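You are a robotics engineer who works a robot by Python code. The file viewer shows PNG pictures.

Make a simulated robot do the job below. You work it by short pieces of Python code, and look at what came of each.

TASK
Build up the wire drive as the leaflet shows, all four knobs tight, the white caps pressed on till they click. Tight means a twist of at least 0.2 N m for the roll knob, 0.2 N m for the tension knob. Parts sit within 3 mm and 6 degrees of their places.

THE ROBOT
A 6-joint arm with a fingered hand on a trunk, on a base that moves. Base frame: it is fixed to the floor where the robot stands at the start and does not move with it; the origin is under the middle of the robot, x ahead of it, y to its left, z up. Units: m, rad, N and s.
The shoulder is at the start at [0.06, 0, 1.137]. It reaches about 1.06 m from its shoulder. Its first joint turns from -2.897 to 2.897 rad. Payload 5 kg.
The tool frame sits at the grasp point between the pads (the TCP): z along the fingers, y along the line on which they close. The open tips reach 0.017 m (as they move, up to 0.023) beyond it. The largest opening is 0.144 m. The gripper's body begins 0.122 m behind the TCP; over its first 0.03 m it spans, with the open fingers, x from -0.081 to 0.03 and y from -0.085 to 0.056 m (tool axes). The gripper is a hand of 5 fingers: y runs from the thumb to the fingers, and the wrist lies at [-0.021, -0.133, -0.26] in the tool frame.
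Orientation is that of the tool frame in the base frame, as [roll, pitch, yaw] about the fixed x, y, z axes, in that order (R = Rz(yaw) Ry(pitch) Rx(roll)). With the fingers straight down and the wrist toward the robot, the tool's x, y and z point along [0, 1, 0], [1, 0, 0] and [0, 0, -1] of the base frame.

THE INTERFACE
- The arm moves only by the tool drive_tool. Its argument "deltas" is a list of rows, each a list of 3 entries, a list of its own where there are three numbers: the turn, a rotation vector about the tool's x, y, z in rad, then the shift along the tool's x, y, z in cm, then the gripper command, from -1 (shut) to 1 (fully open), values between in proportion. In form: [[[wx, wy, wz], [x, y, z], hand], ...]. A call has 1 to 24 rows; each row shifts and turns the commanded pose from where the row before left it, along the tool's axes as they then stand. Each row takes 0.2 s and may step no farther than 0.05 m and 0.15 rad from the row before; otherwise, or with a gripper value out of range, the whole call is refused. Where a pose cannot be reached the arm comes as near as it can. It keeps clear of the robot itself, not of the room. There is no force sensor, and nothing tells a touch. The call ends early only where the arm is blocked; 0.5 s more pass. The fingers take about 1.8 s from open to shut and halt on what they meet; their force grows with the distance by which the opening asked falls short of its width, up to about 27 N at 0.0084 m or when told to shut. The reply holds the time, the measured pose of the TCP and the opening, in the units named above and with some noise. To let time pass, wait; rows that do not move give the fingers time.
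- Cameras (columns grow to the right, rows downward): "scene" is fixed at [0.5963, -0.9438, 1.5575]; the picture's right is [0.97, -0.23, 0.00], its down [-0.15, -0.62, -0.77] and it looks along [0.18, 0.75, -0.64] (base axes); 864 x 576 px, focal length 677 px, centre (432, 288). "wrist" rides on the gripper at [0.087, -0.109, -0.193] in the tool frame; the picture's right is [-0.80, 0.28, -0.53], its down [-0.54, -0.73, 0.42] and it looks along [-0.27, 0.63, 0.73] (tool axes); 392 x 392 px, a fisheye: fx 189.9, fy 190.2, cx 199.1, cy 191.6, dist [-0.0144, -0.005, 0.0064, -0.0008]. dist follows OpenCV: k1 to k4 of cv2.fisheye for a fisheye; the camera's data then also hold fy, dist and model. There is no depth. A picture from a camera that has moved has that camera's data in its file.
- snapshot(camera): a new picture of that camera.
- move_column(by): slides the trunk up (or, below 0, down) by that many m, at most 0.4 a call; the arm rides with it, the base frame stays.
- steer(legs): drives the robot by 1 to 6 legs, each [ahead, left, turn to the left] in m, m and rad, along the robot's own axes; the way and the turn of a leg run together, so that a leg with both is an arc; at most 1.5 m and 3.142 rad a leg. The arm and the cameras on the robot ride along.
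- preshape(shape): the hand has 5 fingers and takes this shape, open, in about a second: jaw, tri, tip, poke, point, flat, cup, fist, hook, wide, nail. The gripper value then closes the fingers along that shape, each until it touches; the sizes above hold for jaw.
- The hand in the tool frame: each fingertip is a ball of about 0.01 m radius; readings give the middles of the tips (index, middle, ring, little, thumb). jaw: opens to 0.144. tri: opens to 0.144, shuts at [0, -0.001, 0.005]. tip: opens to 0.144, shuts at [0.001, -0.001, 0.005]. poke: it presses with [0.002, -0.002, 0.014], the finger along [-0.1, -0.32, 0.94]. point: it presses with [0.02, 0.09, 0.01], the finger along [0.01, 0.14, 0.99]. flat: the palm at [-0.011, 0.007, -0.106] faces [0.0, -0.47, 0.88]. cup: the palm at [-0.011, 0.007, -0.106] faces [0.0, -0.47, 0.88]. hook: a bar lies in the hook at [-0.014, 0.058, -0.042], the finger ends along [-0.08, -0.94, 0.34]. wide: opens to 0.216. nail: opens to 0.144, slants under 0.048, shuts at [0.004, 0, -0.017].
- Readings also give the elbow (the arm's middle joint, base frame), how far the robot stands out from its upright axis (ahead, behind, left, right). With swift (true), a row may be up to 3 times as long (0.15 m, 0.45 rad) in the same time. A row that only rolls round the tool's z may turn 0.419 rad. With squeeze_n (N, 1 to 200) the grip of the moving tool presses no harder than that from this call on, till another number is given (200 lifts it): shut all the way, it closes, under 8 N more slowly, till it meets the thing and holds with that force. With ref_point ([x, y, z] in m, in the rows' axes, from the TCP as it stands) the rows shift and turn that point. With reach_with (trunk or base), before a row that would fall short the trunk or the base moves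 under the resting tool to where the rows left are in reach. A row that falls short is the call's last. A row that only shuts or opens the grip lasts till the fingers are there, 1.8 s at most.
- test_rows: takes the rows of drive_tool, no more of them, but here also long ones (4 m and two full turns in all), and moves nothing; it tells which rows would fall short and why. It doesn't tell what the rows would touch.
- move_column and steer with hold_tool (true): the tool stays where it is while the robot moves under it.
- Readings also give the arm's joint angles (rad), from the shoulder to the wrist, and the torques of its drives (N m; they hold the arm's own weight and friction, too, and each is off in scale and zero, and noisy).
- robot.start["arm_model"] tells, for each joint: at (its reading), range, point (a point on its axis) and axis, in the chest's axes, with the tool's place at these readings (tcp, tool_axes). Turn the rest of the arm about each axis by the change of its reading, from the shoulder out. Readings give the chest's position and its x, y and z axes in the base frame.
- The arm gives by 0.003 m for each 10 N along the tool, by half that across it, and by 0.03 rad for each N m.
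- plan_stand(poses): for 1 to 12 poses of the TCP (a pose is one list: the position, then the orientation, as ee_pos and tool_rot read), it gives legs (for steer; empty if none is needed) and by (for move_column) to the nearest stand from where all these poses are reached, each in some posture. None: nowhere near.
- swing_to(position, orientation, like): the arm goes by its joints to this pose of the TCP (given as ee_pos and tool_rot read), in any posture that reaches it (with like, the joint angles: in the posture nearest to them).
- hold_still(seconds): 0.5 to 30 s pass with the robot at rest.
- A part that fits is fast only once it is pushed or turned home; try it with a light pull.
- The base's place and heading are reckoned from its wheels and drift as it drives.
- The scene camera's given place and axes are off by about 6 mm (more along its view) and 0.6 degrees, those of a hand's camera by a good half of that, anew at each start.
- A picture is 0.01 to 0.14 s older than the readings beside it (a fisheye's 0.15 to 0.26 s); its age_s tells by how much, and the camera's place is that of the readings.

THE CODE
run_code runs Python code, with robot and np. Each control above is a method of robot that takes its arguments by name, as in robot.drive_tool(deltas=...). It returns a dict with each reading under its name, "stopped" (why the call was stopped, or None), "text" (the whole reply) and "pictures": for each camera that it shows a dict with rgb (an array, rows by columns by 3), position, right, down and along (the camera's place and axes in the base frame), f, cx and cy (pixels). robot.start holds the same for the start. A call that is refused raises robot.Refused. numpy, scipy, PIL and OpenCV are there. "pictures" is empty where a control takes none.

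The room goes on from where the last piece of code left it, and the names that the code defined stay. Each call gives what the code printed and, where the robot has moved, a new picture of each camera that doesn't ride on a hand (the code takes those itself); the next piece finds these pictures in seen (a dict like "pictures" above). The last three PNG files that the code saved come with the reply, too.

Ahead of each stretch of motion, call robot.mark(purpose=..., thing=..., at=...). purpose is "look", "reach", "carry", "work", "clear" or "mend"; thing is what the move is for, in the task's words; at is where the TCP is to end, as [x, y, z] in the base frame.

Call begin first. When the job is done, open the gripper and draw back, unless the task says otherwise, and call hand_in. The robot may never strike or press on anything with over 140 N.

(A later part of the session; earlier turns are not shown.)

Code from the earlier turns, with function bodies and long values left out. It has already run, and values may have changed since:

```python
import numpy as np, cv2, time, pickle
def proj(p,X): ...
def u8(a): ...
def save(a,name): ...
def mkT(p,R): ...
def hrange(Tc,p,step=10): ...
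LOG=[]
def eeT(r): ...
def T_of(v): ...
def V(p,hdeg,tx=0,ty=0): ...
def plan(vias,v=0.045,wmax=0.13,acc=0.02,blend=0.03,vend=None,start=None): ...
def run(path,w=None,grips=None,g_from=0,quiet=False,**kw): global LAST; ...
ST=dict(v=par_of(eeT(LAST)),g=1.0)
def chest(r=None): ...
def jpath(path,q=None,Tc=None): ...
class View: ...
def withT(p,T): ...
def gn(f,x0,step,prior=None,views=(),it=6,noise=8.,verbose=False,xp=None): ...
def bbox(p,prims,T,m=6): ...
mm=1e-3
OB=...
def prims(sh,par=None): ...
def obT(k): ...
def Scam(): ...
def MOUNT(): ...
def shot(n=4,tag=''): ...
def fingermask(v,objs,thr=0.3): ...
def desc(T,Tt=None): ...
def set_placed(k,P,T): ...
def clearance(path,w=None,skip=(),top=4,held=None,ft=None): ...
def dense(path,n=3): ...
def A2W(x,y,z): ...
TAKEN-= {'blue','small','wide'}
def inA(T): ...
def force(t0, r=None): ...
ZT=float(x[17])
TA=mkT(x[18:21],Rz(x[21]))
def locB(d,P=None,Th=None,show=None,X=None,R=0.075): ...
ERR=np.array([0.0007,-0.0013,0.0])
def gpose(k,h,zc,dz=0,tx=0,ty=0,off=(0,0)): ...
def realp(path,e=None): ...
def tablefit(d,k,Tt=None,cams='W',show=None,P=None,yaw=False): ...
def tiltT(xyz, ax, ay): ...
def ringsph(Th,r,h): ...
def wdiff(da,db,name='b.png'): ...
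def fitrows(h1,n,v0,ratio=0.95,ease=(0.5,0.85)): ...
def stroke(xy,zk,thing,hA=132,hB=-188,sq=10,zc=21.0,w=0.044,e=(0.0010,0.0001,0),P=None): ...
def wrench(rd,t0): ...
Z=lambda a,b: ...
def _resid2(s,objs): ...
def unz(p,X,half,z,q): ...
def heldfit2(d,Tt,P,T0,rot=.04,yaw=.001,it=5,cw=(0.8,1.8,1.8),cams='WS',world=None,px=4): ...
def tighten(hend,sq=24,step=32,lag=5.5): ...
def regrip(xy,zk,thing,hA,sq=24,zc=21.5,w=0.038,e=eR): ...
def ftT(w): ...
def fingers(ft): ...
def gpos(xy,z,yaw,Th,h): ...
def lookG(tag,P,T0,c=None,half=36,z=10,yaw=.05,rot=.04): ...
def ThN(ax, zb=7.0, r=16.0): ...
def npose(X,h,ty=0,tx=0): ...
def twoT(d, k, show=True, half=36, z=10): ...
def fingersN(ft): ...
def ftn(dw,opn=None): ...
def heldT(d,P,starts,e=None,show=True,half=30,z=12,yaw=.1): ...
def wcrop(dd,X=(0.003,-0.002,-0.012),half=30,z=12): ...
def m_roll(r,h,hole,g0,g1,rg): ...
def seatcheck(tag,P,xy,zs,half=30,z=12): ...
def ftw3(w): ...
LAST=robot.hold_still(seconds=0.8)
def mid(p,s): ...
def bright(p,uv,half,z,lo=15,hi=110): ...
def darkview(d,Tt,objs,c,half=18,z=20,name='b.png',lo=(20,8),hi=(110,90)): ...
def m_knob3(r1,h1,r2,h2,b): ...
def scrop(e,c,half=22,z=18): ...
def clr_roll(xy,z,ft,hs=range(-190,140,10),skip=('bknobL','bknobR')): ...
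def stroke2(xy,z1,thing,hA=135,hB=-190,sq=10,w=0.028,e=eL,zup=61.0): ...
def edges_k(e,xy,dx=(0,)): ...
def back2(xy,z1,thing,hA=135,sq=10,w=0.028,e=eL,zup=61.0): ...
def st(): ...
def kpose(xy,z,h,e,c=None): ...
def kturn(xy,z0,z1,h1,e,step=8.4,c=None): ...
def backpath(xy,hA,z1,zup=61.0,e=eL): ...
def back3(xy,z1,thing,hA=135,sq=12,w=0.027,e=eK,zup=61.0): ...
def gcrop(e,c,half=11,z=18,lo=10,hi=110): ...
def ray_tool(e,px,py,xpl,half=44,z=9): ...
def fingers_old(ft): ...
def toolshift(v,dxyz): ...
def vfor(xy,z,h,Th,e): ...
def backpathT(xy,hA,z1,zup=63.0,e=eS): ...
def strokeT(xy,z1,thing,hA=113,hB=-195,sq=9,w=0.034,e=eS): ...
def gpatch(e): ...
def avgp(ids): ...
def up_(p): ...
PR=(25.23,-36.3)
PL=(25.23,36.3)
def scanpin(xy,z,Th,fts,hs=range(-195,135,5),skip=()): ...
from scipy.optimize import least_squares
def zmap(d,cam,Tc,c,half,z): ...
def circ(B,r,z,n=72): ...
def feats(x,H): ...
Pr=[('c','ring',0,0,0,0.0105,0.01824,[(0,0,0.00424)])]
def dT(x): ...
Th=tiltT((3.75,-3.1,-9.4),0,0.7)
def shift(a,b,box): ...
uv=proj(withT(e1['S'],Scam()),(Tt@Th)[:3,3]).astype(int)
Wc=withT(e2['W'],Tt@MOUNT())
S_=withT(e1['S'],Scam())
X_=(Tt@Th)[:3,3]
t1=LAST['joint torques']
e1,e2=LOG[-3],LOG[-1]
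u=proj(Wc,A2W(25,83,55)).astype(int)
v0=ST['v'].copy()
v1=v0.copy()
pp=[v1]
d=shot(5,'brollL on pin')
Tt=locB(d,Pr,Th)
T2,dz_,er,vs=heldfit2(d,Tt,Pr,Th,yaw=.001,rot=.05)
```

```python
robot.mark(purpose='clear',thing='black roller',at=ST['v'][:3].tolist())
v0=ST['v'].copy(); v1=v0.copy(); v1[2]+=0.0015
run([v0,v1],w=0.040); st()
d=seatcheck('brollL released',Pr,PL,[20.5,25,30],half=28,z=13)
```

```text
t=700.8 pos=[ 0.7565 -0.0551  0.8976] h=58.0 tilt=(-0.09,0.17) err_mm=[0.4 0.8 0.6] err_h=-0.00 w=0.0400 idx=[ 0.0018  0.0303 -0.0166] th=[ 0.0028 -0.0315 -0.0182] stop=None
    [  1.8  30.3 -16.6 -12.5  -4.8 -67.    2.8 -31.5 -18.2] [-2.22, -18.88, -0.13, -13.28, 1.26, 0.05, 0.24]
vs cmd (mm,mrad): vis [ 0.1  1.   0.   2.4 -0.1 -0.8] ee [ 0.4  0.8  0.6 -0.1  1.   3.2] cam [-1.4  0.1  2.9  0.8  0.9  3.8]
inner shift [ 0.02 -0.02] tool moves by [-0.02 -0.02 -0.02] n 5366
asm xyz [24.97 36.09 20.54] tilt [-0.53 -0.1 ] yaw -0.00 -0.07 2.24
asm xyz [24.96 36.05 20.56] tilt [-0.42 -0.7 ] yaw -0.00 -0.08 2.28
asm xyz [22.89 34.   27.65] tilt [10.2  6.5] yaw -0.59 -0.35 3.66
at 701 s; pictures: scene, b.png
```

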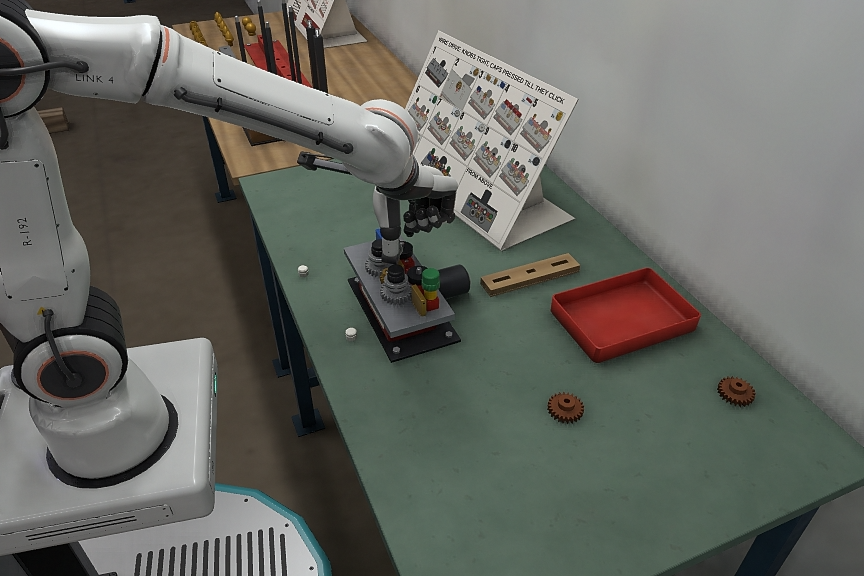

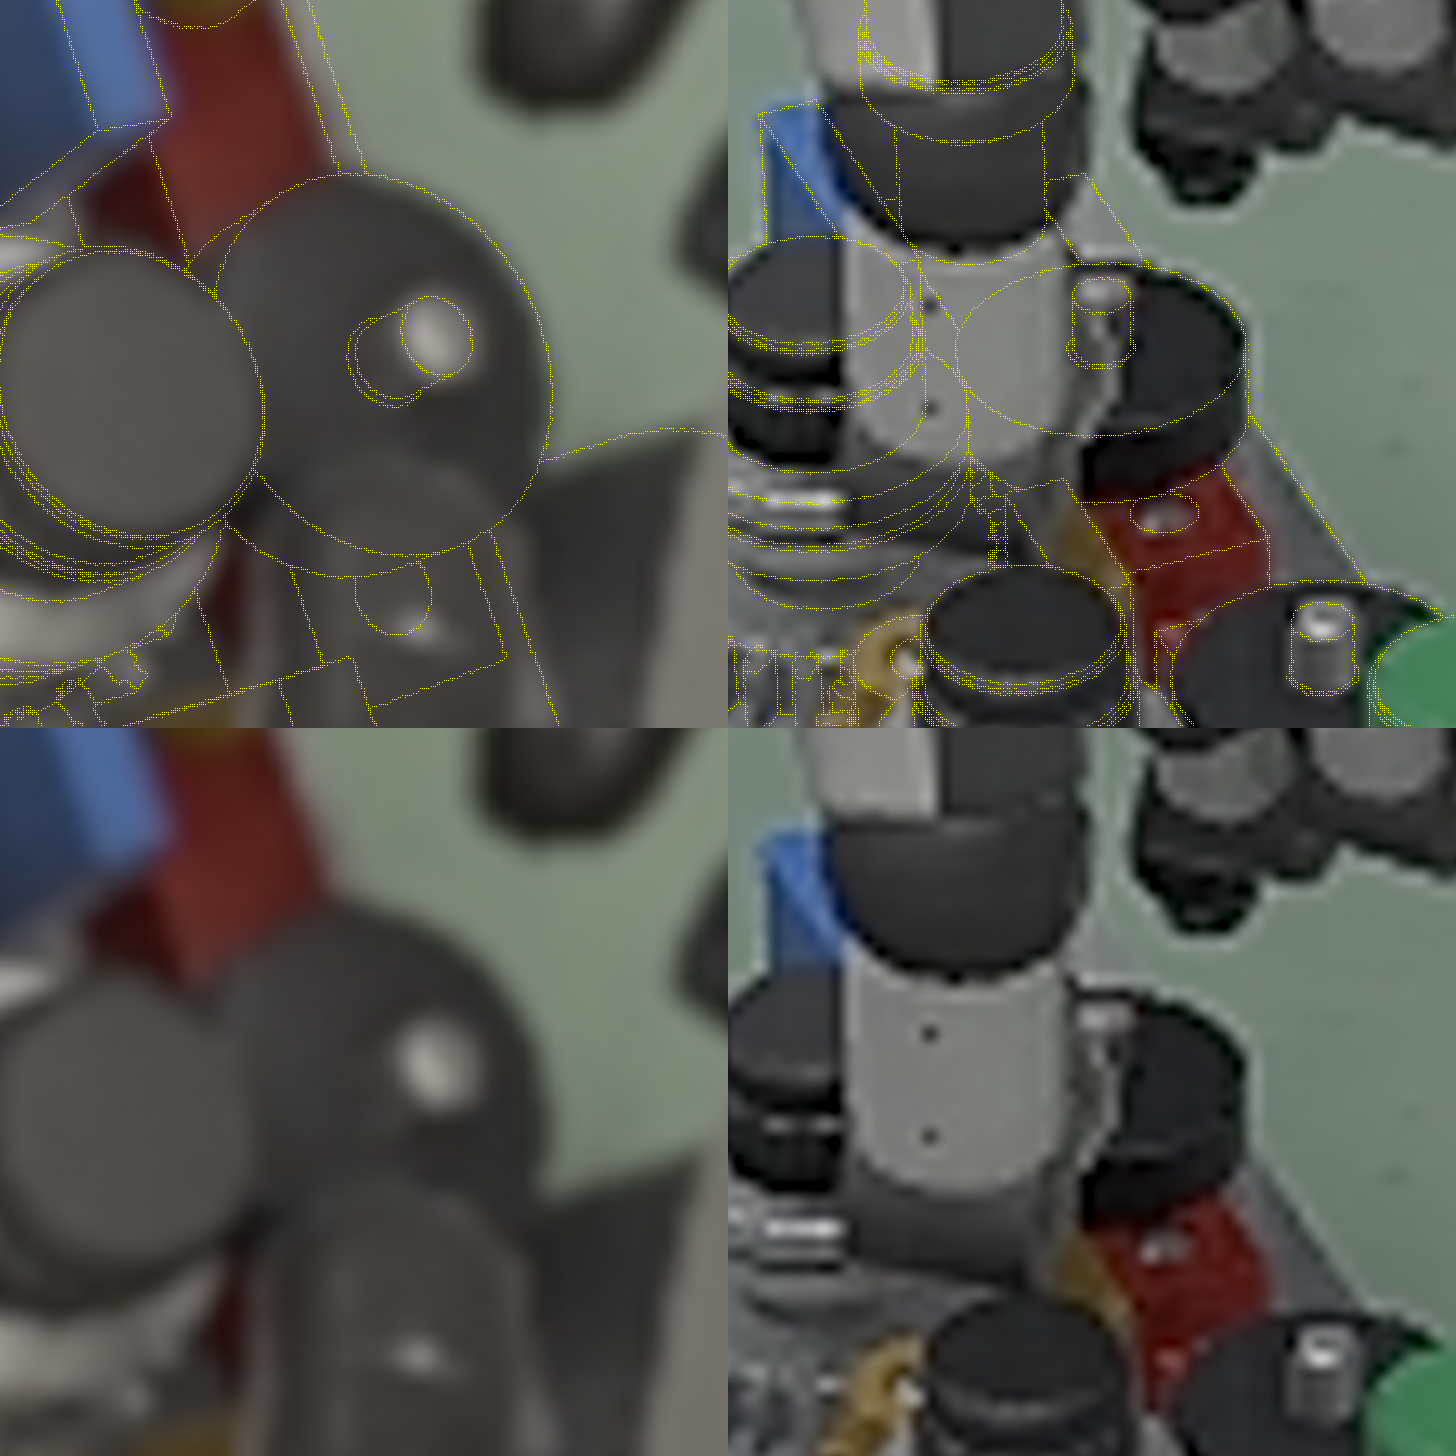

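```python
set_placed('brollL',Pr,mkT([PL[0]*mm,PL[1]*mm,0.0206],np.eye(3)))
dS=shot(12,'caps view'); print(OB['capR'],OB['capL']); Pc=prims(OB['capR'][0]); print(Pc)
def ccrop(e,k,half=12,z=24):
    o=OB[k]; uv=proj(withT(e['S'],Scam()),np.array([o[1],o[2],ZT+0.006])); return bright(e['S'],uv,half,z,30,255)[0]
save(np.hstack([ccrop(dS,'capL'),ccrop(dS,'capR')]),'b.png')
im=dS['S']['rgb']; e=LOG[[x['tag'] for x in LOG].index('brollL lifted')]
save(cv2.resize(u8(e['S']['rgb'][125:240,380:540]),None,fx=9,fy=9,interpolation=cv2.INTER_CUBIC),'c.png')
print([x.get('tag') for x in LOG[:22]])
```

```text
['cap', 0.6484310112539537, -0.14279764691851526, np.float64(2.655301589484012e-06)] ['cap', 0.587825293734232, 0.0394881939787696, np.float64(1.4697393844662137e-09)]
[('c', 'k1', 0, 0, 0, 0.00886197434234971, 0.008763507960768047), ('c', 'k2', 0, 0, 0.00886197434234971, 0.012800629605616247, 0.007877310526533076)]
['start', 'tip open', 'after steer', 'after column', 'over pinion', 'around pinion', 'pinion gripped', 'pinion over pin', 'pinion at pin', 'pinion started', 'pinion seated', 'pinion released', 'over blue', 'around blue', 'blue gripped', 'blue lifted', 'blue over slot', 'blue at slot', 'blue started', 'blue seated', 'blue released', 'over small']
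at 701 s; pictures: b.png, c.png
```

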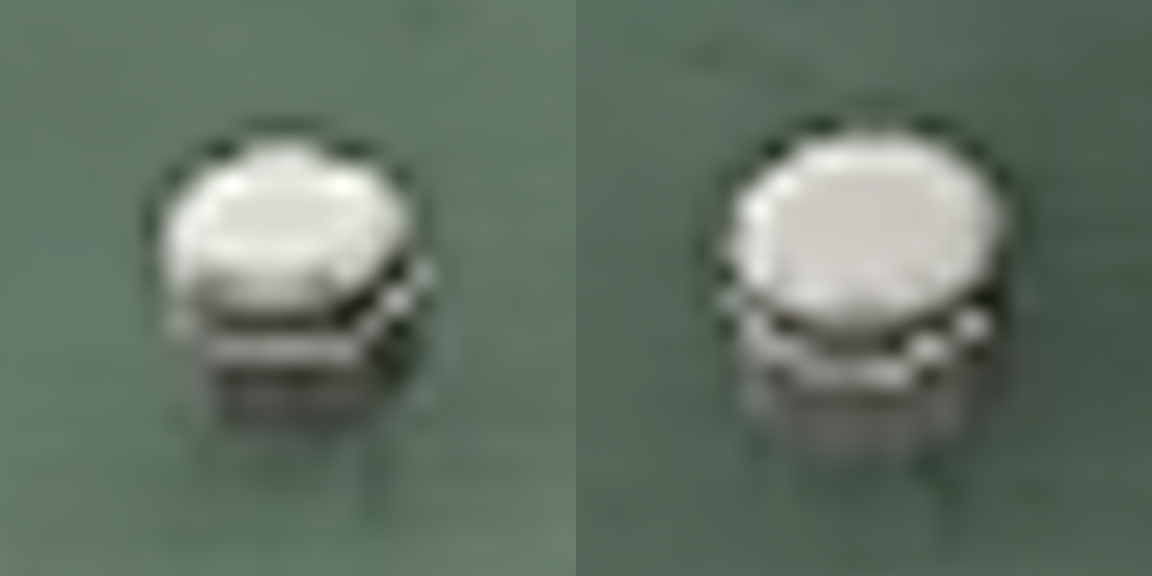

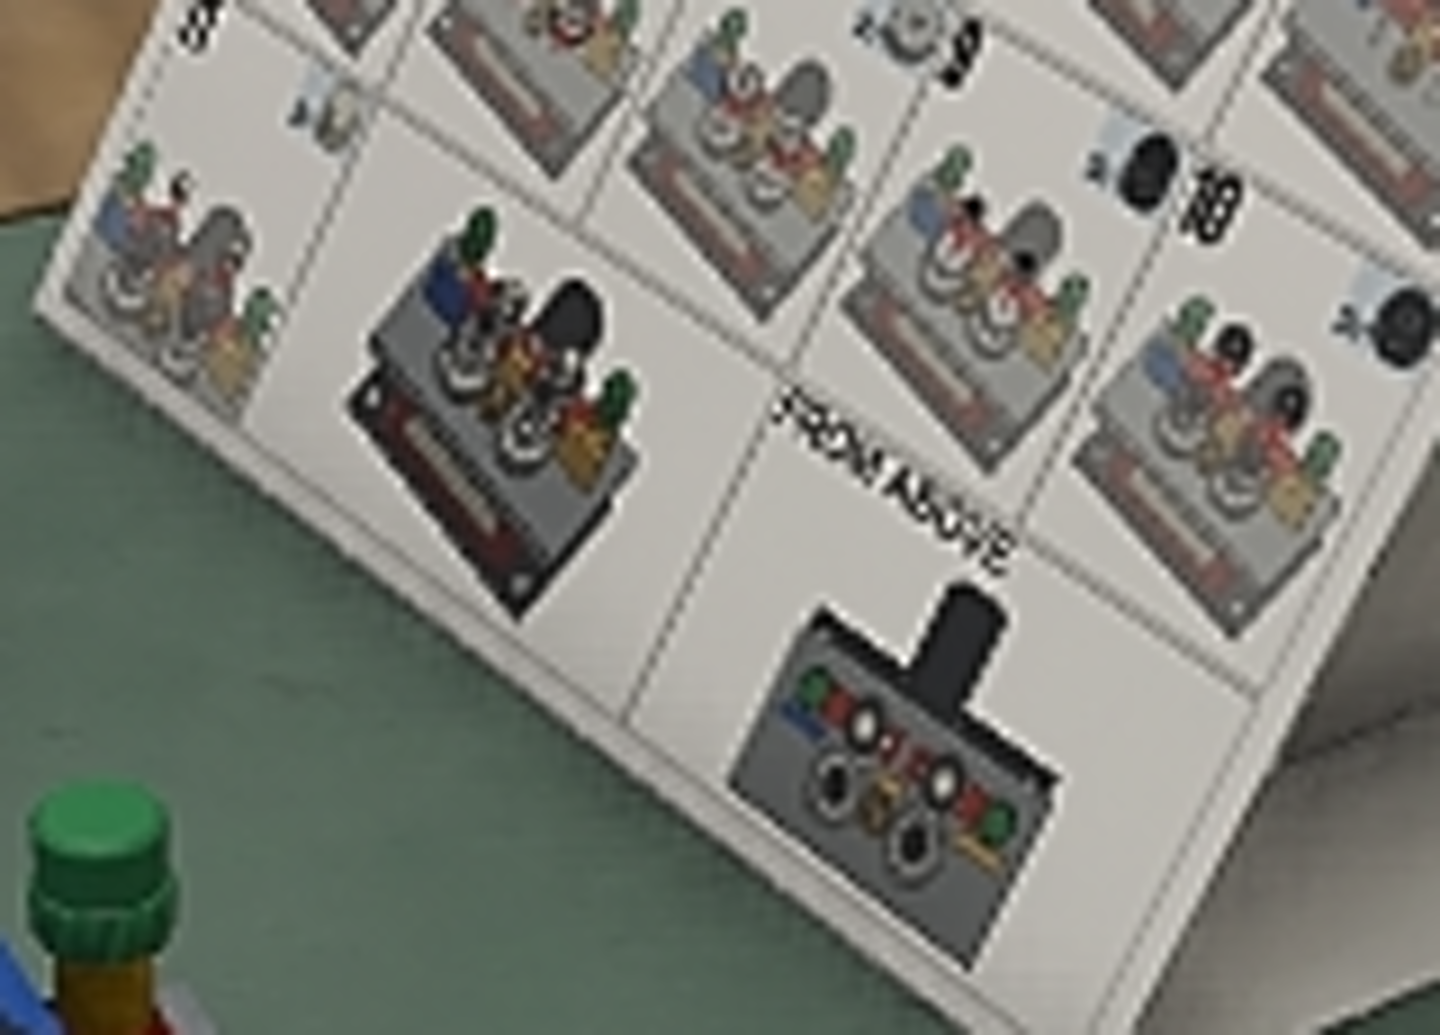

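```python
print(LAST['time_s'],LAST['shape'],np.round(ST['v'],4))
ThC=tiltT((0.8,-1.4,15.0),0,0); ftCc=ftT(0.014); ftCc[0][0]=0.002
for nm,xy in (('R',PR),('L',PL)):
    o=scanpin(xy,31.6,ThC,[ftCc,ftT(0.026)],hs=range(-190,135,10),skip=('brollL','brollR')); print(nm,[(x[0],x[1]) for x in o if x[1]>1.5])
for k in ('capL','capR'):
    out=[]
    for h in range(-150,160,10):
        v=gpose(k,h,0.011); v[:3]+=ERR; c=clearance([v],ft=ftT(0.032),skip=(k,'table'),top=1)[0]; out.append((h,c[1],c[0]))
    print(k,hrange(chest(),np.array([OB[k][1],OB[k][2],ZT+0.015])),[x[:2] for x in out if x[1]>4])
```

```text
700.8 nail [ 0.7561 -0.0559  0.897   1.0123 -0.0026 -0.0002]
R []
L []
capL [[-113, 157]] [(-150, 49.0), (-140, 56.8), (-130, 64.4), (-120, 71.6), (-110, 75.5), (-100, 67.7), (-90, 58.8), (-80, 49.9), (-70, 41.1), (-60, 32.9), (-50, 25.6), (-40, 20.4), (-30, 18.7), (-20, 18.3), (-10, 15.4), (0, 17.2), (10, 14.7), (20, 13.3), (30, 8.8), (40, 5.2), (50, 10.1), (60, 14.2), (70, 17.2), (80, 23.7), (90, 32.2), (100, 41.7), (110, 43.5), (120, 36.0), (130, 29.2), (140, 23.8), (150, 20.4)]
capR [[-141, -31], [59, 129]] [(-100, 7.1), (-90, 14.6), (-80, 22.3), (-70, 13.6), (-60, 5.5)]
at 701 s; pictures: none, as the robot has not moved
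```

```python
def clr2(v,fts,ign=('broll','_lev')):
    cs=[c for f in fts for c in clearance([v],ft=f,top=8) if not c[0].startswith(ign)]; return min(cs,key=lambda a:a[1])
for nm,xy in (('R',PR),('L',PL)):
    out=[]
    for h in range(-190,135,10):
        v=vfor(xy,31.6,h,ThC,(0,0,0)); c=clr2(v,[ftCc,ftT(0.026)]); out.append((h,c[1],c[0],c[2]))
    print(nm,[x for x in out if x[1]>-0.5])
print(clearance([vfor(PL,31.6,58,ThC,(0,0,0))],ft=ftCc,top=5))
```

```text
R [(-140, 0.2, 'bknobRk2', 'F_i0'), (-130, 3.8, 'bknobRk1', 'F_i0'), (-120, 2.8, 'gknobRk2', 'F_ik'), (-40, 4.8, 'gknobRk2', 'F_ik'), (-30, 1.3, 'bknobRk2', 'F_t1'), (50, 2.6, 'bknobRk2', 'F_t1'), (60, 5.4, 'gknobRk2', 'F_t1'), (70, -0.1, 'gknobRk2', 'F_t2'), (130, 1.2, 'gknobRk2', 'F_t2')]
L [(-140, 0.1, 'bknobLk2', 'F_i0'), (-130, 3.7, 'bknobLk1', 'F_i0'), (-120, 4.7, 'smallg', 'F_in'), (-110, -0.2, 'gknobLk2', 'F_t2'), (-50, 1.2, 'gknobLk2', 'F_t2'), (-40, 5.2, 'bknobLk1', 'F_t0'), (-30, 1.1, 'bknobLk2', 'F_t1'), (50, 2.5, 'bknobLk2', 'F_t1'), (60, 2.8, 'gknobLk2', 'F_ik')]
[('brollLring', 0.8, 'F_tn', 0), ('_levLlpin', 1.2, 'F_t0', 0), ('gknobLk2', 3.8, 'F_ik', 0), ('gknobLk3', 4.6, 'F_ik', 0), ('bknobLk2', 6.1, 'F_t1', 0)]
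at 701 s; pictures: none, as the robot has not moved
```

```python
vpick=gpose('capL',68,0.011-0.0014); vh=vpick.copy(); vh[2]+=0.040
print('hover',clearance(realp([vh]),ft=ftT(0.144),skip=('table',),top=2))
v0=ST['v'].copy(); v1=v0.copy(); v1[2]+=0.060
v2=V([0.66,0.005,ZT+0.150],64); v3=vh.copy(); v3[2]+=0.055; v3[0]+=0.004
path=plan([v1,v2,v3,vh],blend=0.018)
print(len(path),clearance(realp(dense(path),np.array([0,0.001,0])),ft=ftn(0.012),skip=('table',),top=5)); J=jpath(path); print(J[:,7].min(),np.round(J[-1],2),np.abs(np.diff(J[:,:7],axis=0)).max())
print(clearance(realp(dense(path)[8:],np.array([0,0.001,0])),ft=ftn(0.012),skip=('table',),top=3))
```

```text
hover [('plate', 44.0, 'F_c', 0), ('blueg', 67.0, 'F_c', 0)]
9 [('smallg', 0.4, 'F_t0', 0), ('brollLring', 4.5, 'F_tn', 0), ('bknobRk1', 4.9, 'F_t1', 0), ('bknobRk4', 5.1, 'F_t1', 0), ('bknobRk2', 5.2, 'F_t1', 0)]
1.0 [-0.6  -0.23  0.    2.44  0.63  0.58 -1.36  1.  ] 0.11022348791475789
[('gknobLk3', 23.1, 'F_in', 0), ('gknobLk2', 24.1, 'F_in', 0), ('bknobLk3', 36.2, 'F_tn', 0)]
at 701 s; pictures: none, as the robot has not moved
```

```python
path=plan([v1,v2,v3,vh],blend=0.018,v=0.04)
robot.mark(purpose='reach',thing='white cap',at=vpick[:3].tolist())
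run(path,w=0.040)
r=robot.preshape(shape='tip'); ST['g']=1.0; LAST.update({k:r[k] for k in r if k not in('pictures',)})
d=shot(7,'over capL'); d2=dict(d); d2['S']=dS['S']; Te,Tb,B=twoT(d2,'capL',half=24,z=15)
```

```text
t=703.6 pos=[0.5879 0.0438 0.8595] h=68.3 tilt=(0.03,-0.23) err_mm=[-0.1  2.   1.4] err_h=0.25 w=0.0400 idx=[ 0.0018  0.0303 -0.0166] th=[ 0.0028 -0.0315 -0.0182] stop=None
capL W [0.5864 0.0417] moved [-1.5  2.2] e 2.3
capL S [0.5878 0.0399] moved [-0.1  0.4] e 4.0
X [ 0.5873  0.0422 -0.0019] miss 0.5 tool xyz [-0.06 -1.73 56.85] tilt(axis in tool x,y) [0. 0.] yaw -68.0
at 711 s; pictures: scene, a.png
```

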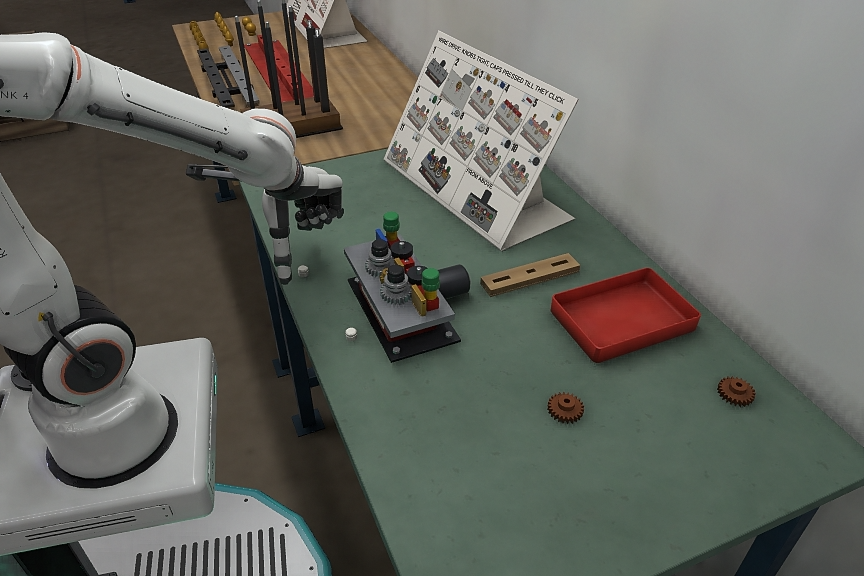

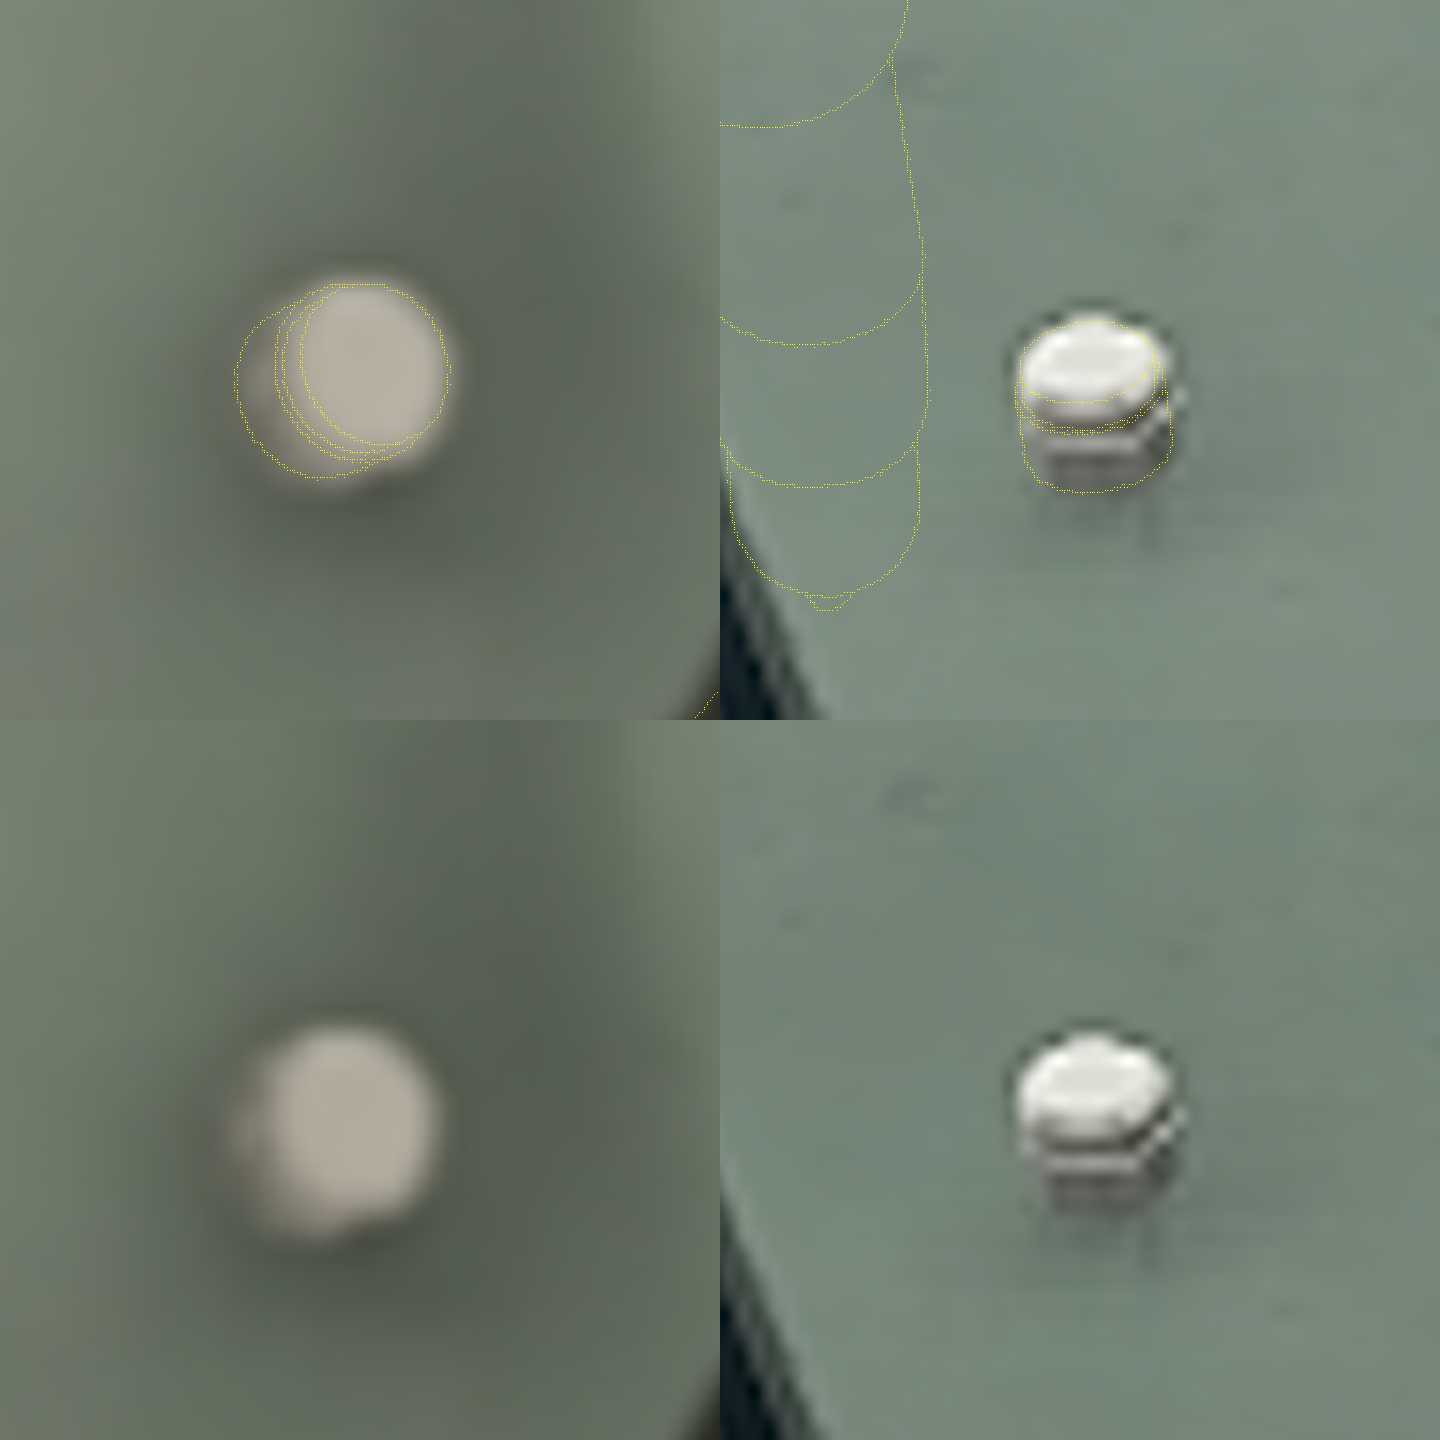

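```python
v0=ST['v'].copy(); v1=toolshift(v0,[-0.06-0.8,-1.73+1.4,56.85-16.0])
a=np.array([0.04,0.13,0.27,0.43,0.6,0.76,0.89,0.97,1.0]); pp=[v0+(v1-v0)*x for x in a]
run(pp,w=0.030,squeeze_n=10); st(); t0=LAST['joint torques']
d=shot(5,'around capL')
def wtable(d,k,dzs=(1.0,1.9,2.8)):
    Te=mkT(eeT(d['rd'])[:3,3],T_of(d['cmd'])[:3,:3]); Tw=tablefit(d,k,Tt=Te,cams='W')['W']
    cw=(Te@MOUNT())[:3,3]; pw=Tw[:3,3]+[0,0,0.008]; dw=(pw-cw)/(cw[2]-pw[2])
    for dz in dzs: print(dz,np.round((np.linalg.inv(Te)@np.r_[Tw[:3,3]+dw*dz*mm,1])[:3]*1000,1))
wtable(d,'capL'); save(wcrop(d),'b.png')
```

```text
t=714.9 pos=[0.5879 0.0421 0.8183] h=68.3 tilt=(0.03,-0.23) err_mm=[-0.8  0.9  1. ] err_h=0.25 w=0.0286 idx=[0.0017 0.0247 0.0057] th=[-0.0004 -0.0262  0.0037] stop=None
    [  1.7  24.7   5.7 -12.5  -4.8 -67.   -0.4 -26.2   3.7] [-2.02, -14.14, -0.34, -11.55, 0.69, 0.24, 0.31]
capL W [0.5875 0.0402] moved [-0.3  0.7] e 3.0
1.0 [-0.8 -1.3 14.8]
1.9 [-1.2 -0.9 15.7]
2.8 [-1.6 -0.4 16.6]
at 715 s; pictures: scene, b.png
```

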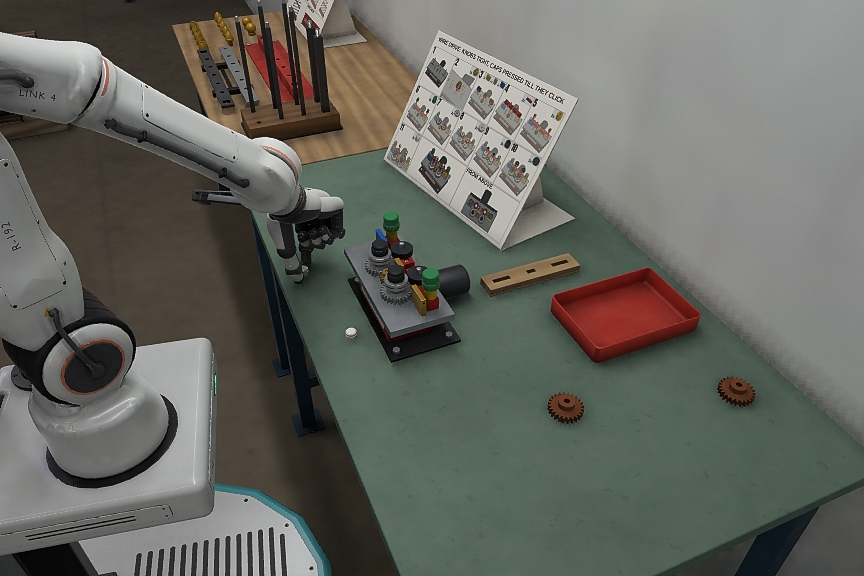

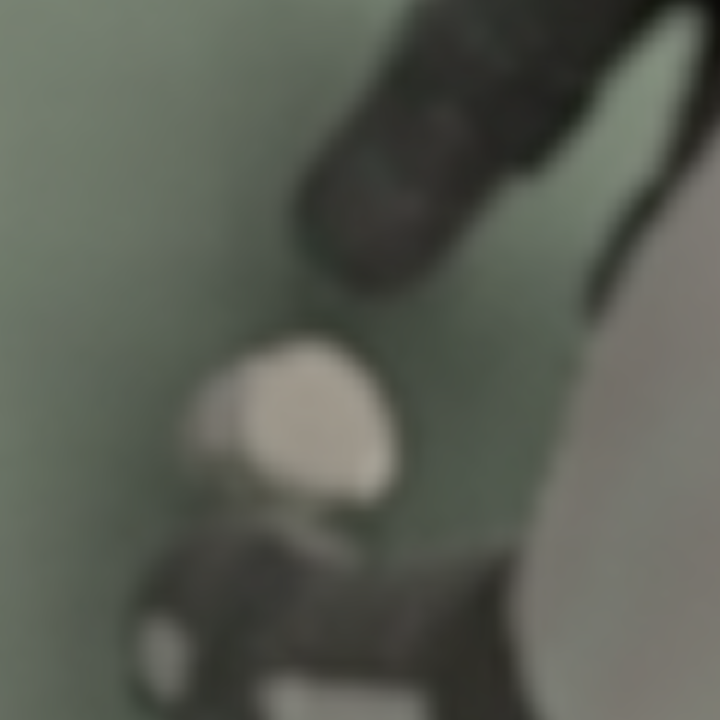

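```python
v1=toolshift(ST['v'],[-2.0,0,1.0]); run([v1,v1],w=0.026,squeeze_n=9); print('F',force(t0))
d=shot(3,'around capL 2'); wtable(d,'capL',(1.9,))
run([v1]*3,w=0,squeeze_n=9); r=robot.hold_still(seconds=0.5); LAST.update({k:r[k] for k in r if k!='pictures'}); st(); dg=shot(5,'capL gripped')
robot.mark(purpose='carry',thing='white cap',at=A2W(PL[0],PL[1],47).tolist())
run([toolshift(v1,[0,0,-z]) for z in (2,6,11)],w=0,squeeze_n=9); st(); d=shot(5,'capL lifted')
save(np.hstack([wcrop(dg),wcrop(d)]),'b.png')
```

```text
t=715.6 pos=[0.5896 0.0403 0.8172] h=68.3 tilt=(0.03,-0.23) err_mm=[-0.9 -0.2  0.9] err_h=0.25 w=0.0281 idx=[0.0015 0.0228 0.0053] th=[ 0.0006 -0.0241  0.0041] stop=None
F [-1.  -1.4  1.9]
capL W [0.5869 0.04  ] moved [-1.   0.5] e 2.9
1.9 [ 1.6 -0.2 14.6]
t=717.5 pos=[0.5895 0.0404 0.8172] h=68.3 tilt=(0.03,-0.23) err_mm=[-1.  -0.1  0.9] err_h=0.25 w=0.0167 idx=[0.0017 0.0158 0.0043] th=[ 0.0002 -0.0171  0.0041] stop=None
    [  0.4  16.2   4.7 -11.9  -3.3 -82.2   0.2 -17.1   4.1] [-2.18, -13.41, -0.26, -11.88, 0.76, 0.18, 0.27]
t=719.1 pos=[0.5889 0.0416 0.8287] h=68.3 tilt=(0.03,-0.23) err_mm=[-1.6  1.1  1.4] err_h=0.25 w=0.0167 idx=[0.0004 0.0162 0.0047] th=[ 0.0002 -0.0171  0.0041] stop=None
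    [  0.4  16.2   4.7 -11.9  -3.3 -82.2   0.2 -17.1   4.1] [-2.26, -13.0, -0.18, -12.32, 0.76, 0.07, 0.3]
at 719 s; pictures: scene, b.png
```

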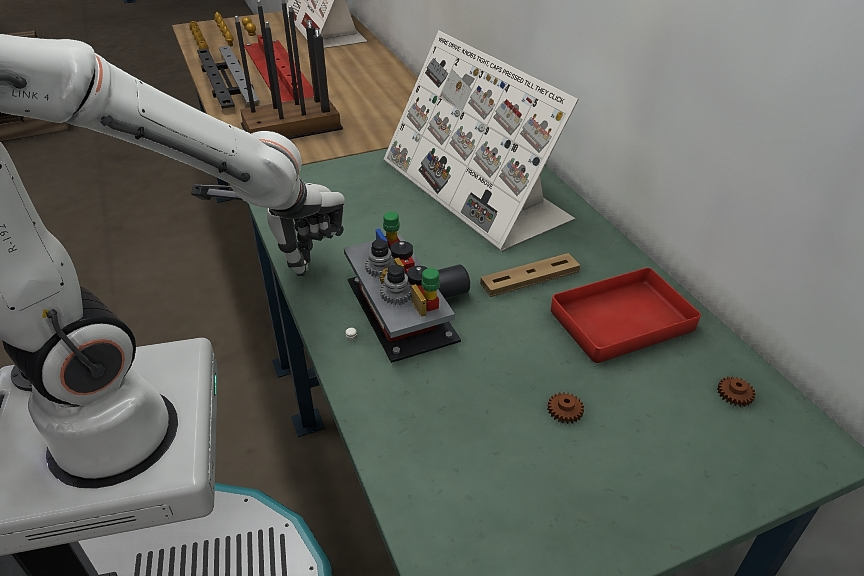

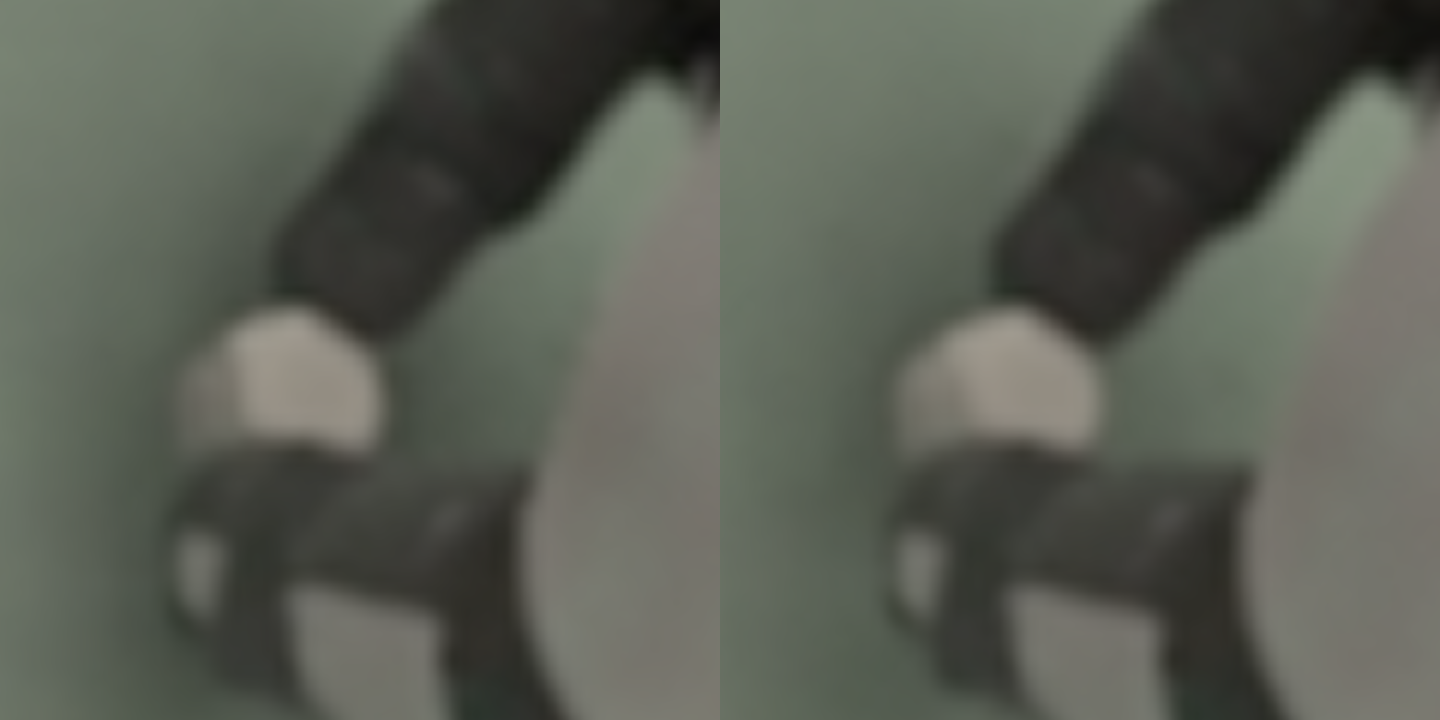

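```python
TAKEN.add('capL') if isinstance(TAKEN,set) else TAKEN.append('capL')
ftC=np.array(LAST['fingertips']); Th=tiltT((1.3,-0.4,14.7),0,0); eP=np.array([0.0,0.001,0.001])
print([(h,clr2(vfor(PL,31.6,h,Th,(0,0,0)),[ftC,ftT(0.024)])[:3]) for h in range(46,66,3)])
vg=vfor(PL,47,54,Th,eP); v0=ST['v'].copy()
v1=v0.copy(); v1[:3]+=[0.004,-0.002,0.095]; v2=V([0.68,-0.015,ZT+0.170],60); v3=vg.copy(); v3[2]+=0.040
path=plan([v1,v2,v3,vg],blend=0.015,v=0.04)
print(len(path),clearance(realp(dense(path),eP),ft=ftC,held=ringsph(Th,9.3,13.5),skip=('table',),top=4))
```

```text
[(46, ('bknobLk2', 1.1, 'F_t1')), (49, ('bknobLk2', 2.4, 'F_t1')), (52, ('bknobLk2', 3.8, 'F_t1')), (55, ('bknobLk2', 4.9, 'F_t1')), (58, ('smallg', 4.6, 'F_tn')), (61, ('gknobLk2', 3.8, 'F_ik')), (64, ('gknobLk2', 2.0, 'F_ik'))]
10 [('_levLlpin', 9.0, 'held', 30), ('bknobLk2', 10.0, 'F_t0', 30), ('bknobLk3', 10.2, 'F_t0', 30), ('gknobLk3', 12.5, 'F_ik', 30)]
at 719 s; pictures: none, as the robot has not moved
```

```python
vg=vfor(PL,45,56,Th,eP); v3=vg.copy(); v3[2]+=0.042
path=plan([v1,v2,v3,vg],blend=0.015,v=0.036)
robot.mark(purpose='carry',thing='white cap',at=vfor(PL,35,56,Th,eP)[:3].tolist())
run(path,w=0,squeeze_n=9); st(); t1=LAST['joint torques']
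d,Tt,Th1=lookG('capL over pin',Pc,Th,yaw=.001,half=22,z=16,rot=.01)
```

```text
t=721.6 pos=[ 0.7523 -0.0572  0.9314] h=56.3 tilt=(0.15,0.00) err_mm=[0.2 1.  0. ] err_h=0.33 w=0.0167 idx=[0.001  0.0162 0.0049] th=[ 0.0002 -0.0171  0.0041] stop=None
    [  1.   16.2   4.9 -11.9  -3.3 -82.2   0.2 -17.1   4.1] [-2.64, -18.19, -0.29, -13.6, 1.38, -0.15, 0.26]
vs cmd (mm,mrad): vis [ 0.7  0.1  0.6  7.8  0.8 -1.1] ee [0.2 1.  0.  5.8 2.6 0. ] cam [-0.5  0.2  0.3  6.5  2.  -1.3]
inner shift [0.02 0.04] tool moves by [-0.01  0.04  0.  ] n 5144
tool xyz [ 2.38  2.6  15.66] tilt(axis in tool x,y) [0.2 0. ] yaw -0.0 dz 1.37 e 2.93
asm xyz [27.02 38.18 43.66] tilt [-0.14  0.21] yaw 46.39
at 722 s; pictures: scene, b.png
```

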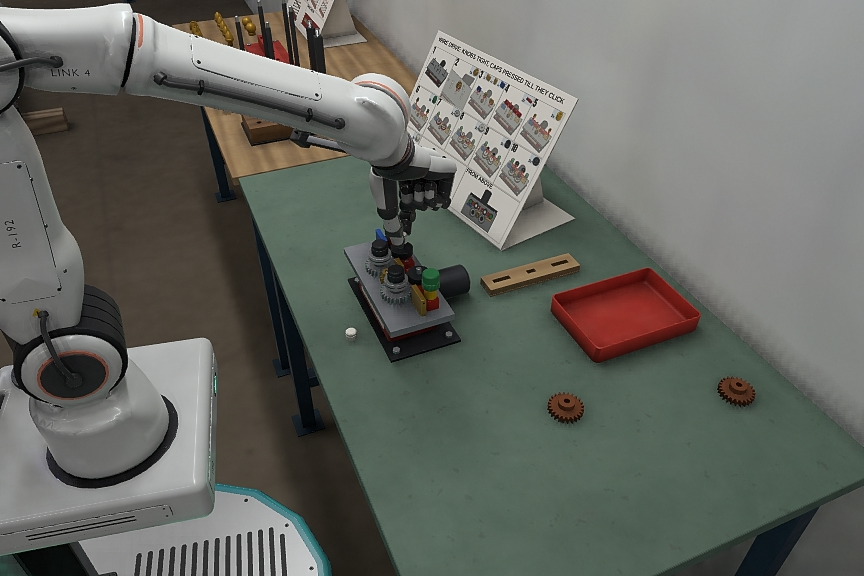

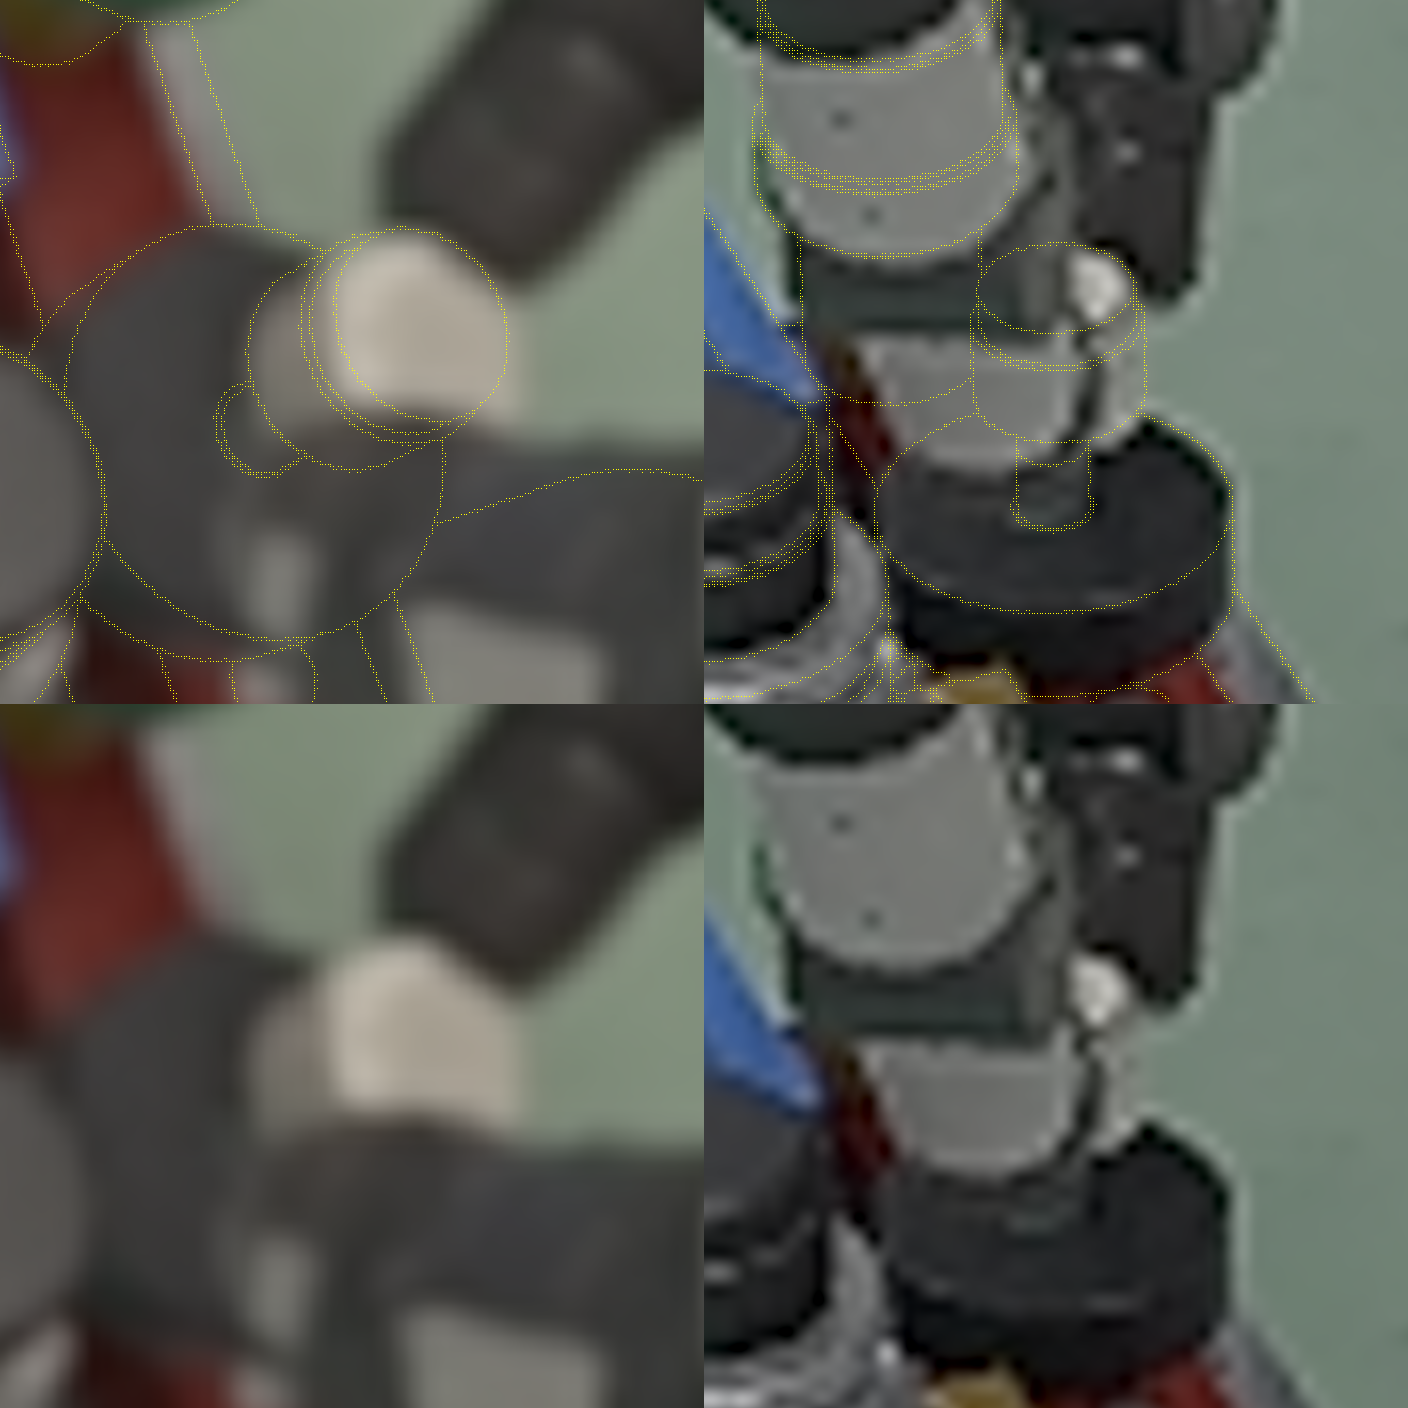

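```python
tags=[x['tag'] for x in LOG]
def m_cap(r1,h1,r2,h2): return [('c','k1',0,0,0,h1-0.0006,r1),('c','k4',0,0,h1-0.0006,h1,r1-0.0003),('c','k2',0,0,h1,h2-0.0008,r2),('c','k3',0,0,h2-0.0008,h2,r2-0.0005)]
VS=[]
for t in ('over capL','around capL','around capL 2'):
    e=LOG[tags.index(t)]; Te=mkT(eeT(e['rd'])[:3,3],T_of(e['cmd'])[:3,:3]); C_=np.linalg.inv(Te@MOUNT()); Tb=mkT([0.5877,0.0410,ZT-0.0019],np.eye(3))
    v=View(e['W'],bbox(withT(e['W'],Te@MOUNT()),Pc,Tb,8),ss=6); oth=[(fingers(e['rd']['fingertips']),C_@Te)]; v.wt*=fingermask(v,[(Pc,C_@Tb)]+oth,0.1); v.near([(Pc,C_@Tb)],5); VS.append((v,C_,Tb,oth))
for k in ('capL','capR'):
    Tb=obT(k); v=View(dS['S'],bbox(withT(dS['S'],Scam()),Pc,Tb,6),ss=8); C_=np.linalg.inv(Scam()); v.near([(Pc,C_@Tb)],4); VS.append((v,C_,Tb,[]))
def fcap(x):
    P_=m_cap(*x[:4]); return np.concatenate([v.resid([(P_,C_@mkT([x[4+2*j],x[5+2*j],0],np.eye(3))@Tb)]+oth) for j,(v,C_,Tb,oth) in enumerate(VS)])
x,_,er=gn(fcap,[0.0093,0.008,0.0085,0.0135]+[0]*10,[2e-4]*14,[.002]*4+[.003]*10,[a[0] for a in VS],it=10); print(np.round(x*1000,2),er)
ims=[a[0].show(8) for a in VS]; W_=max(i.shape[1] for i in ims); save(np.vstack([np.pad(i,((0,0),(0,W_-i.shape[1]),(0,0))) for i in ims]),'b.png')
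```

```text
[ 9.08  8.1   8.48 13.2  -0.74  0.87  0.96 -0.55  0.04 -0.61 -0.07 -0.13  0.04 -0.41] 3.0223824977874756
at 722 s; pictures: b.png
```

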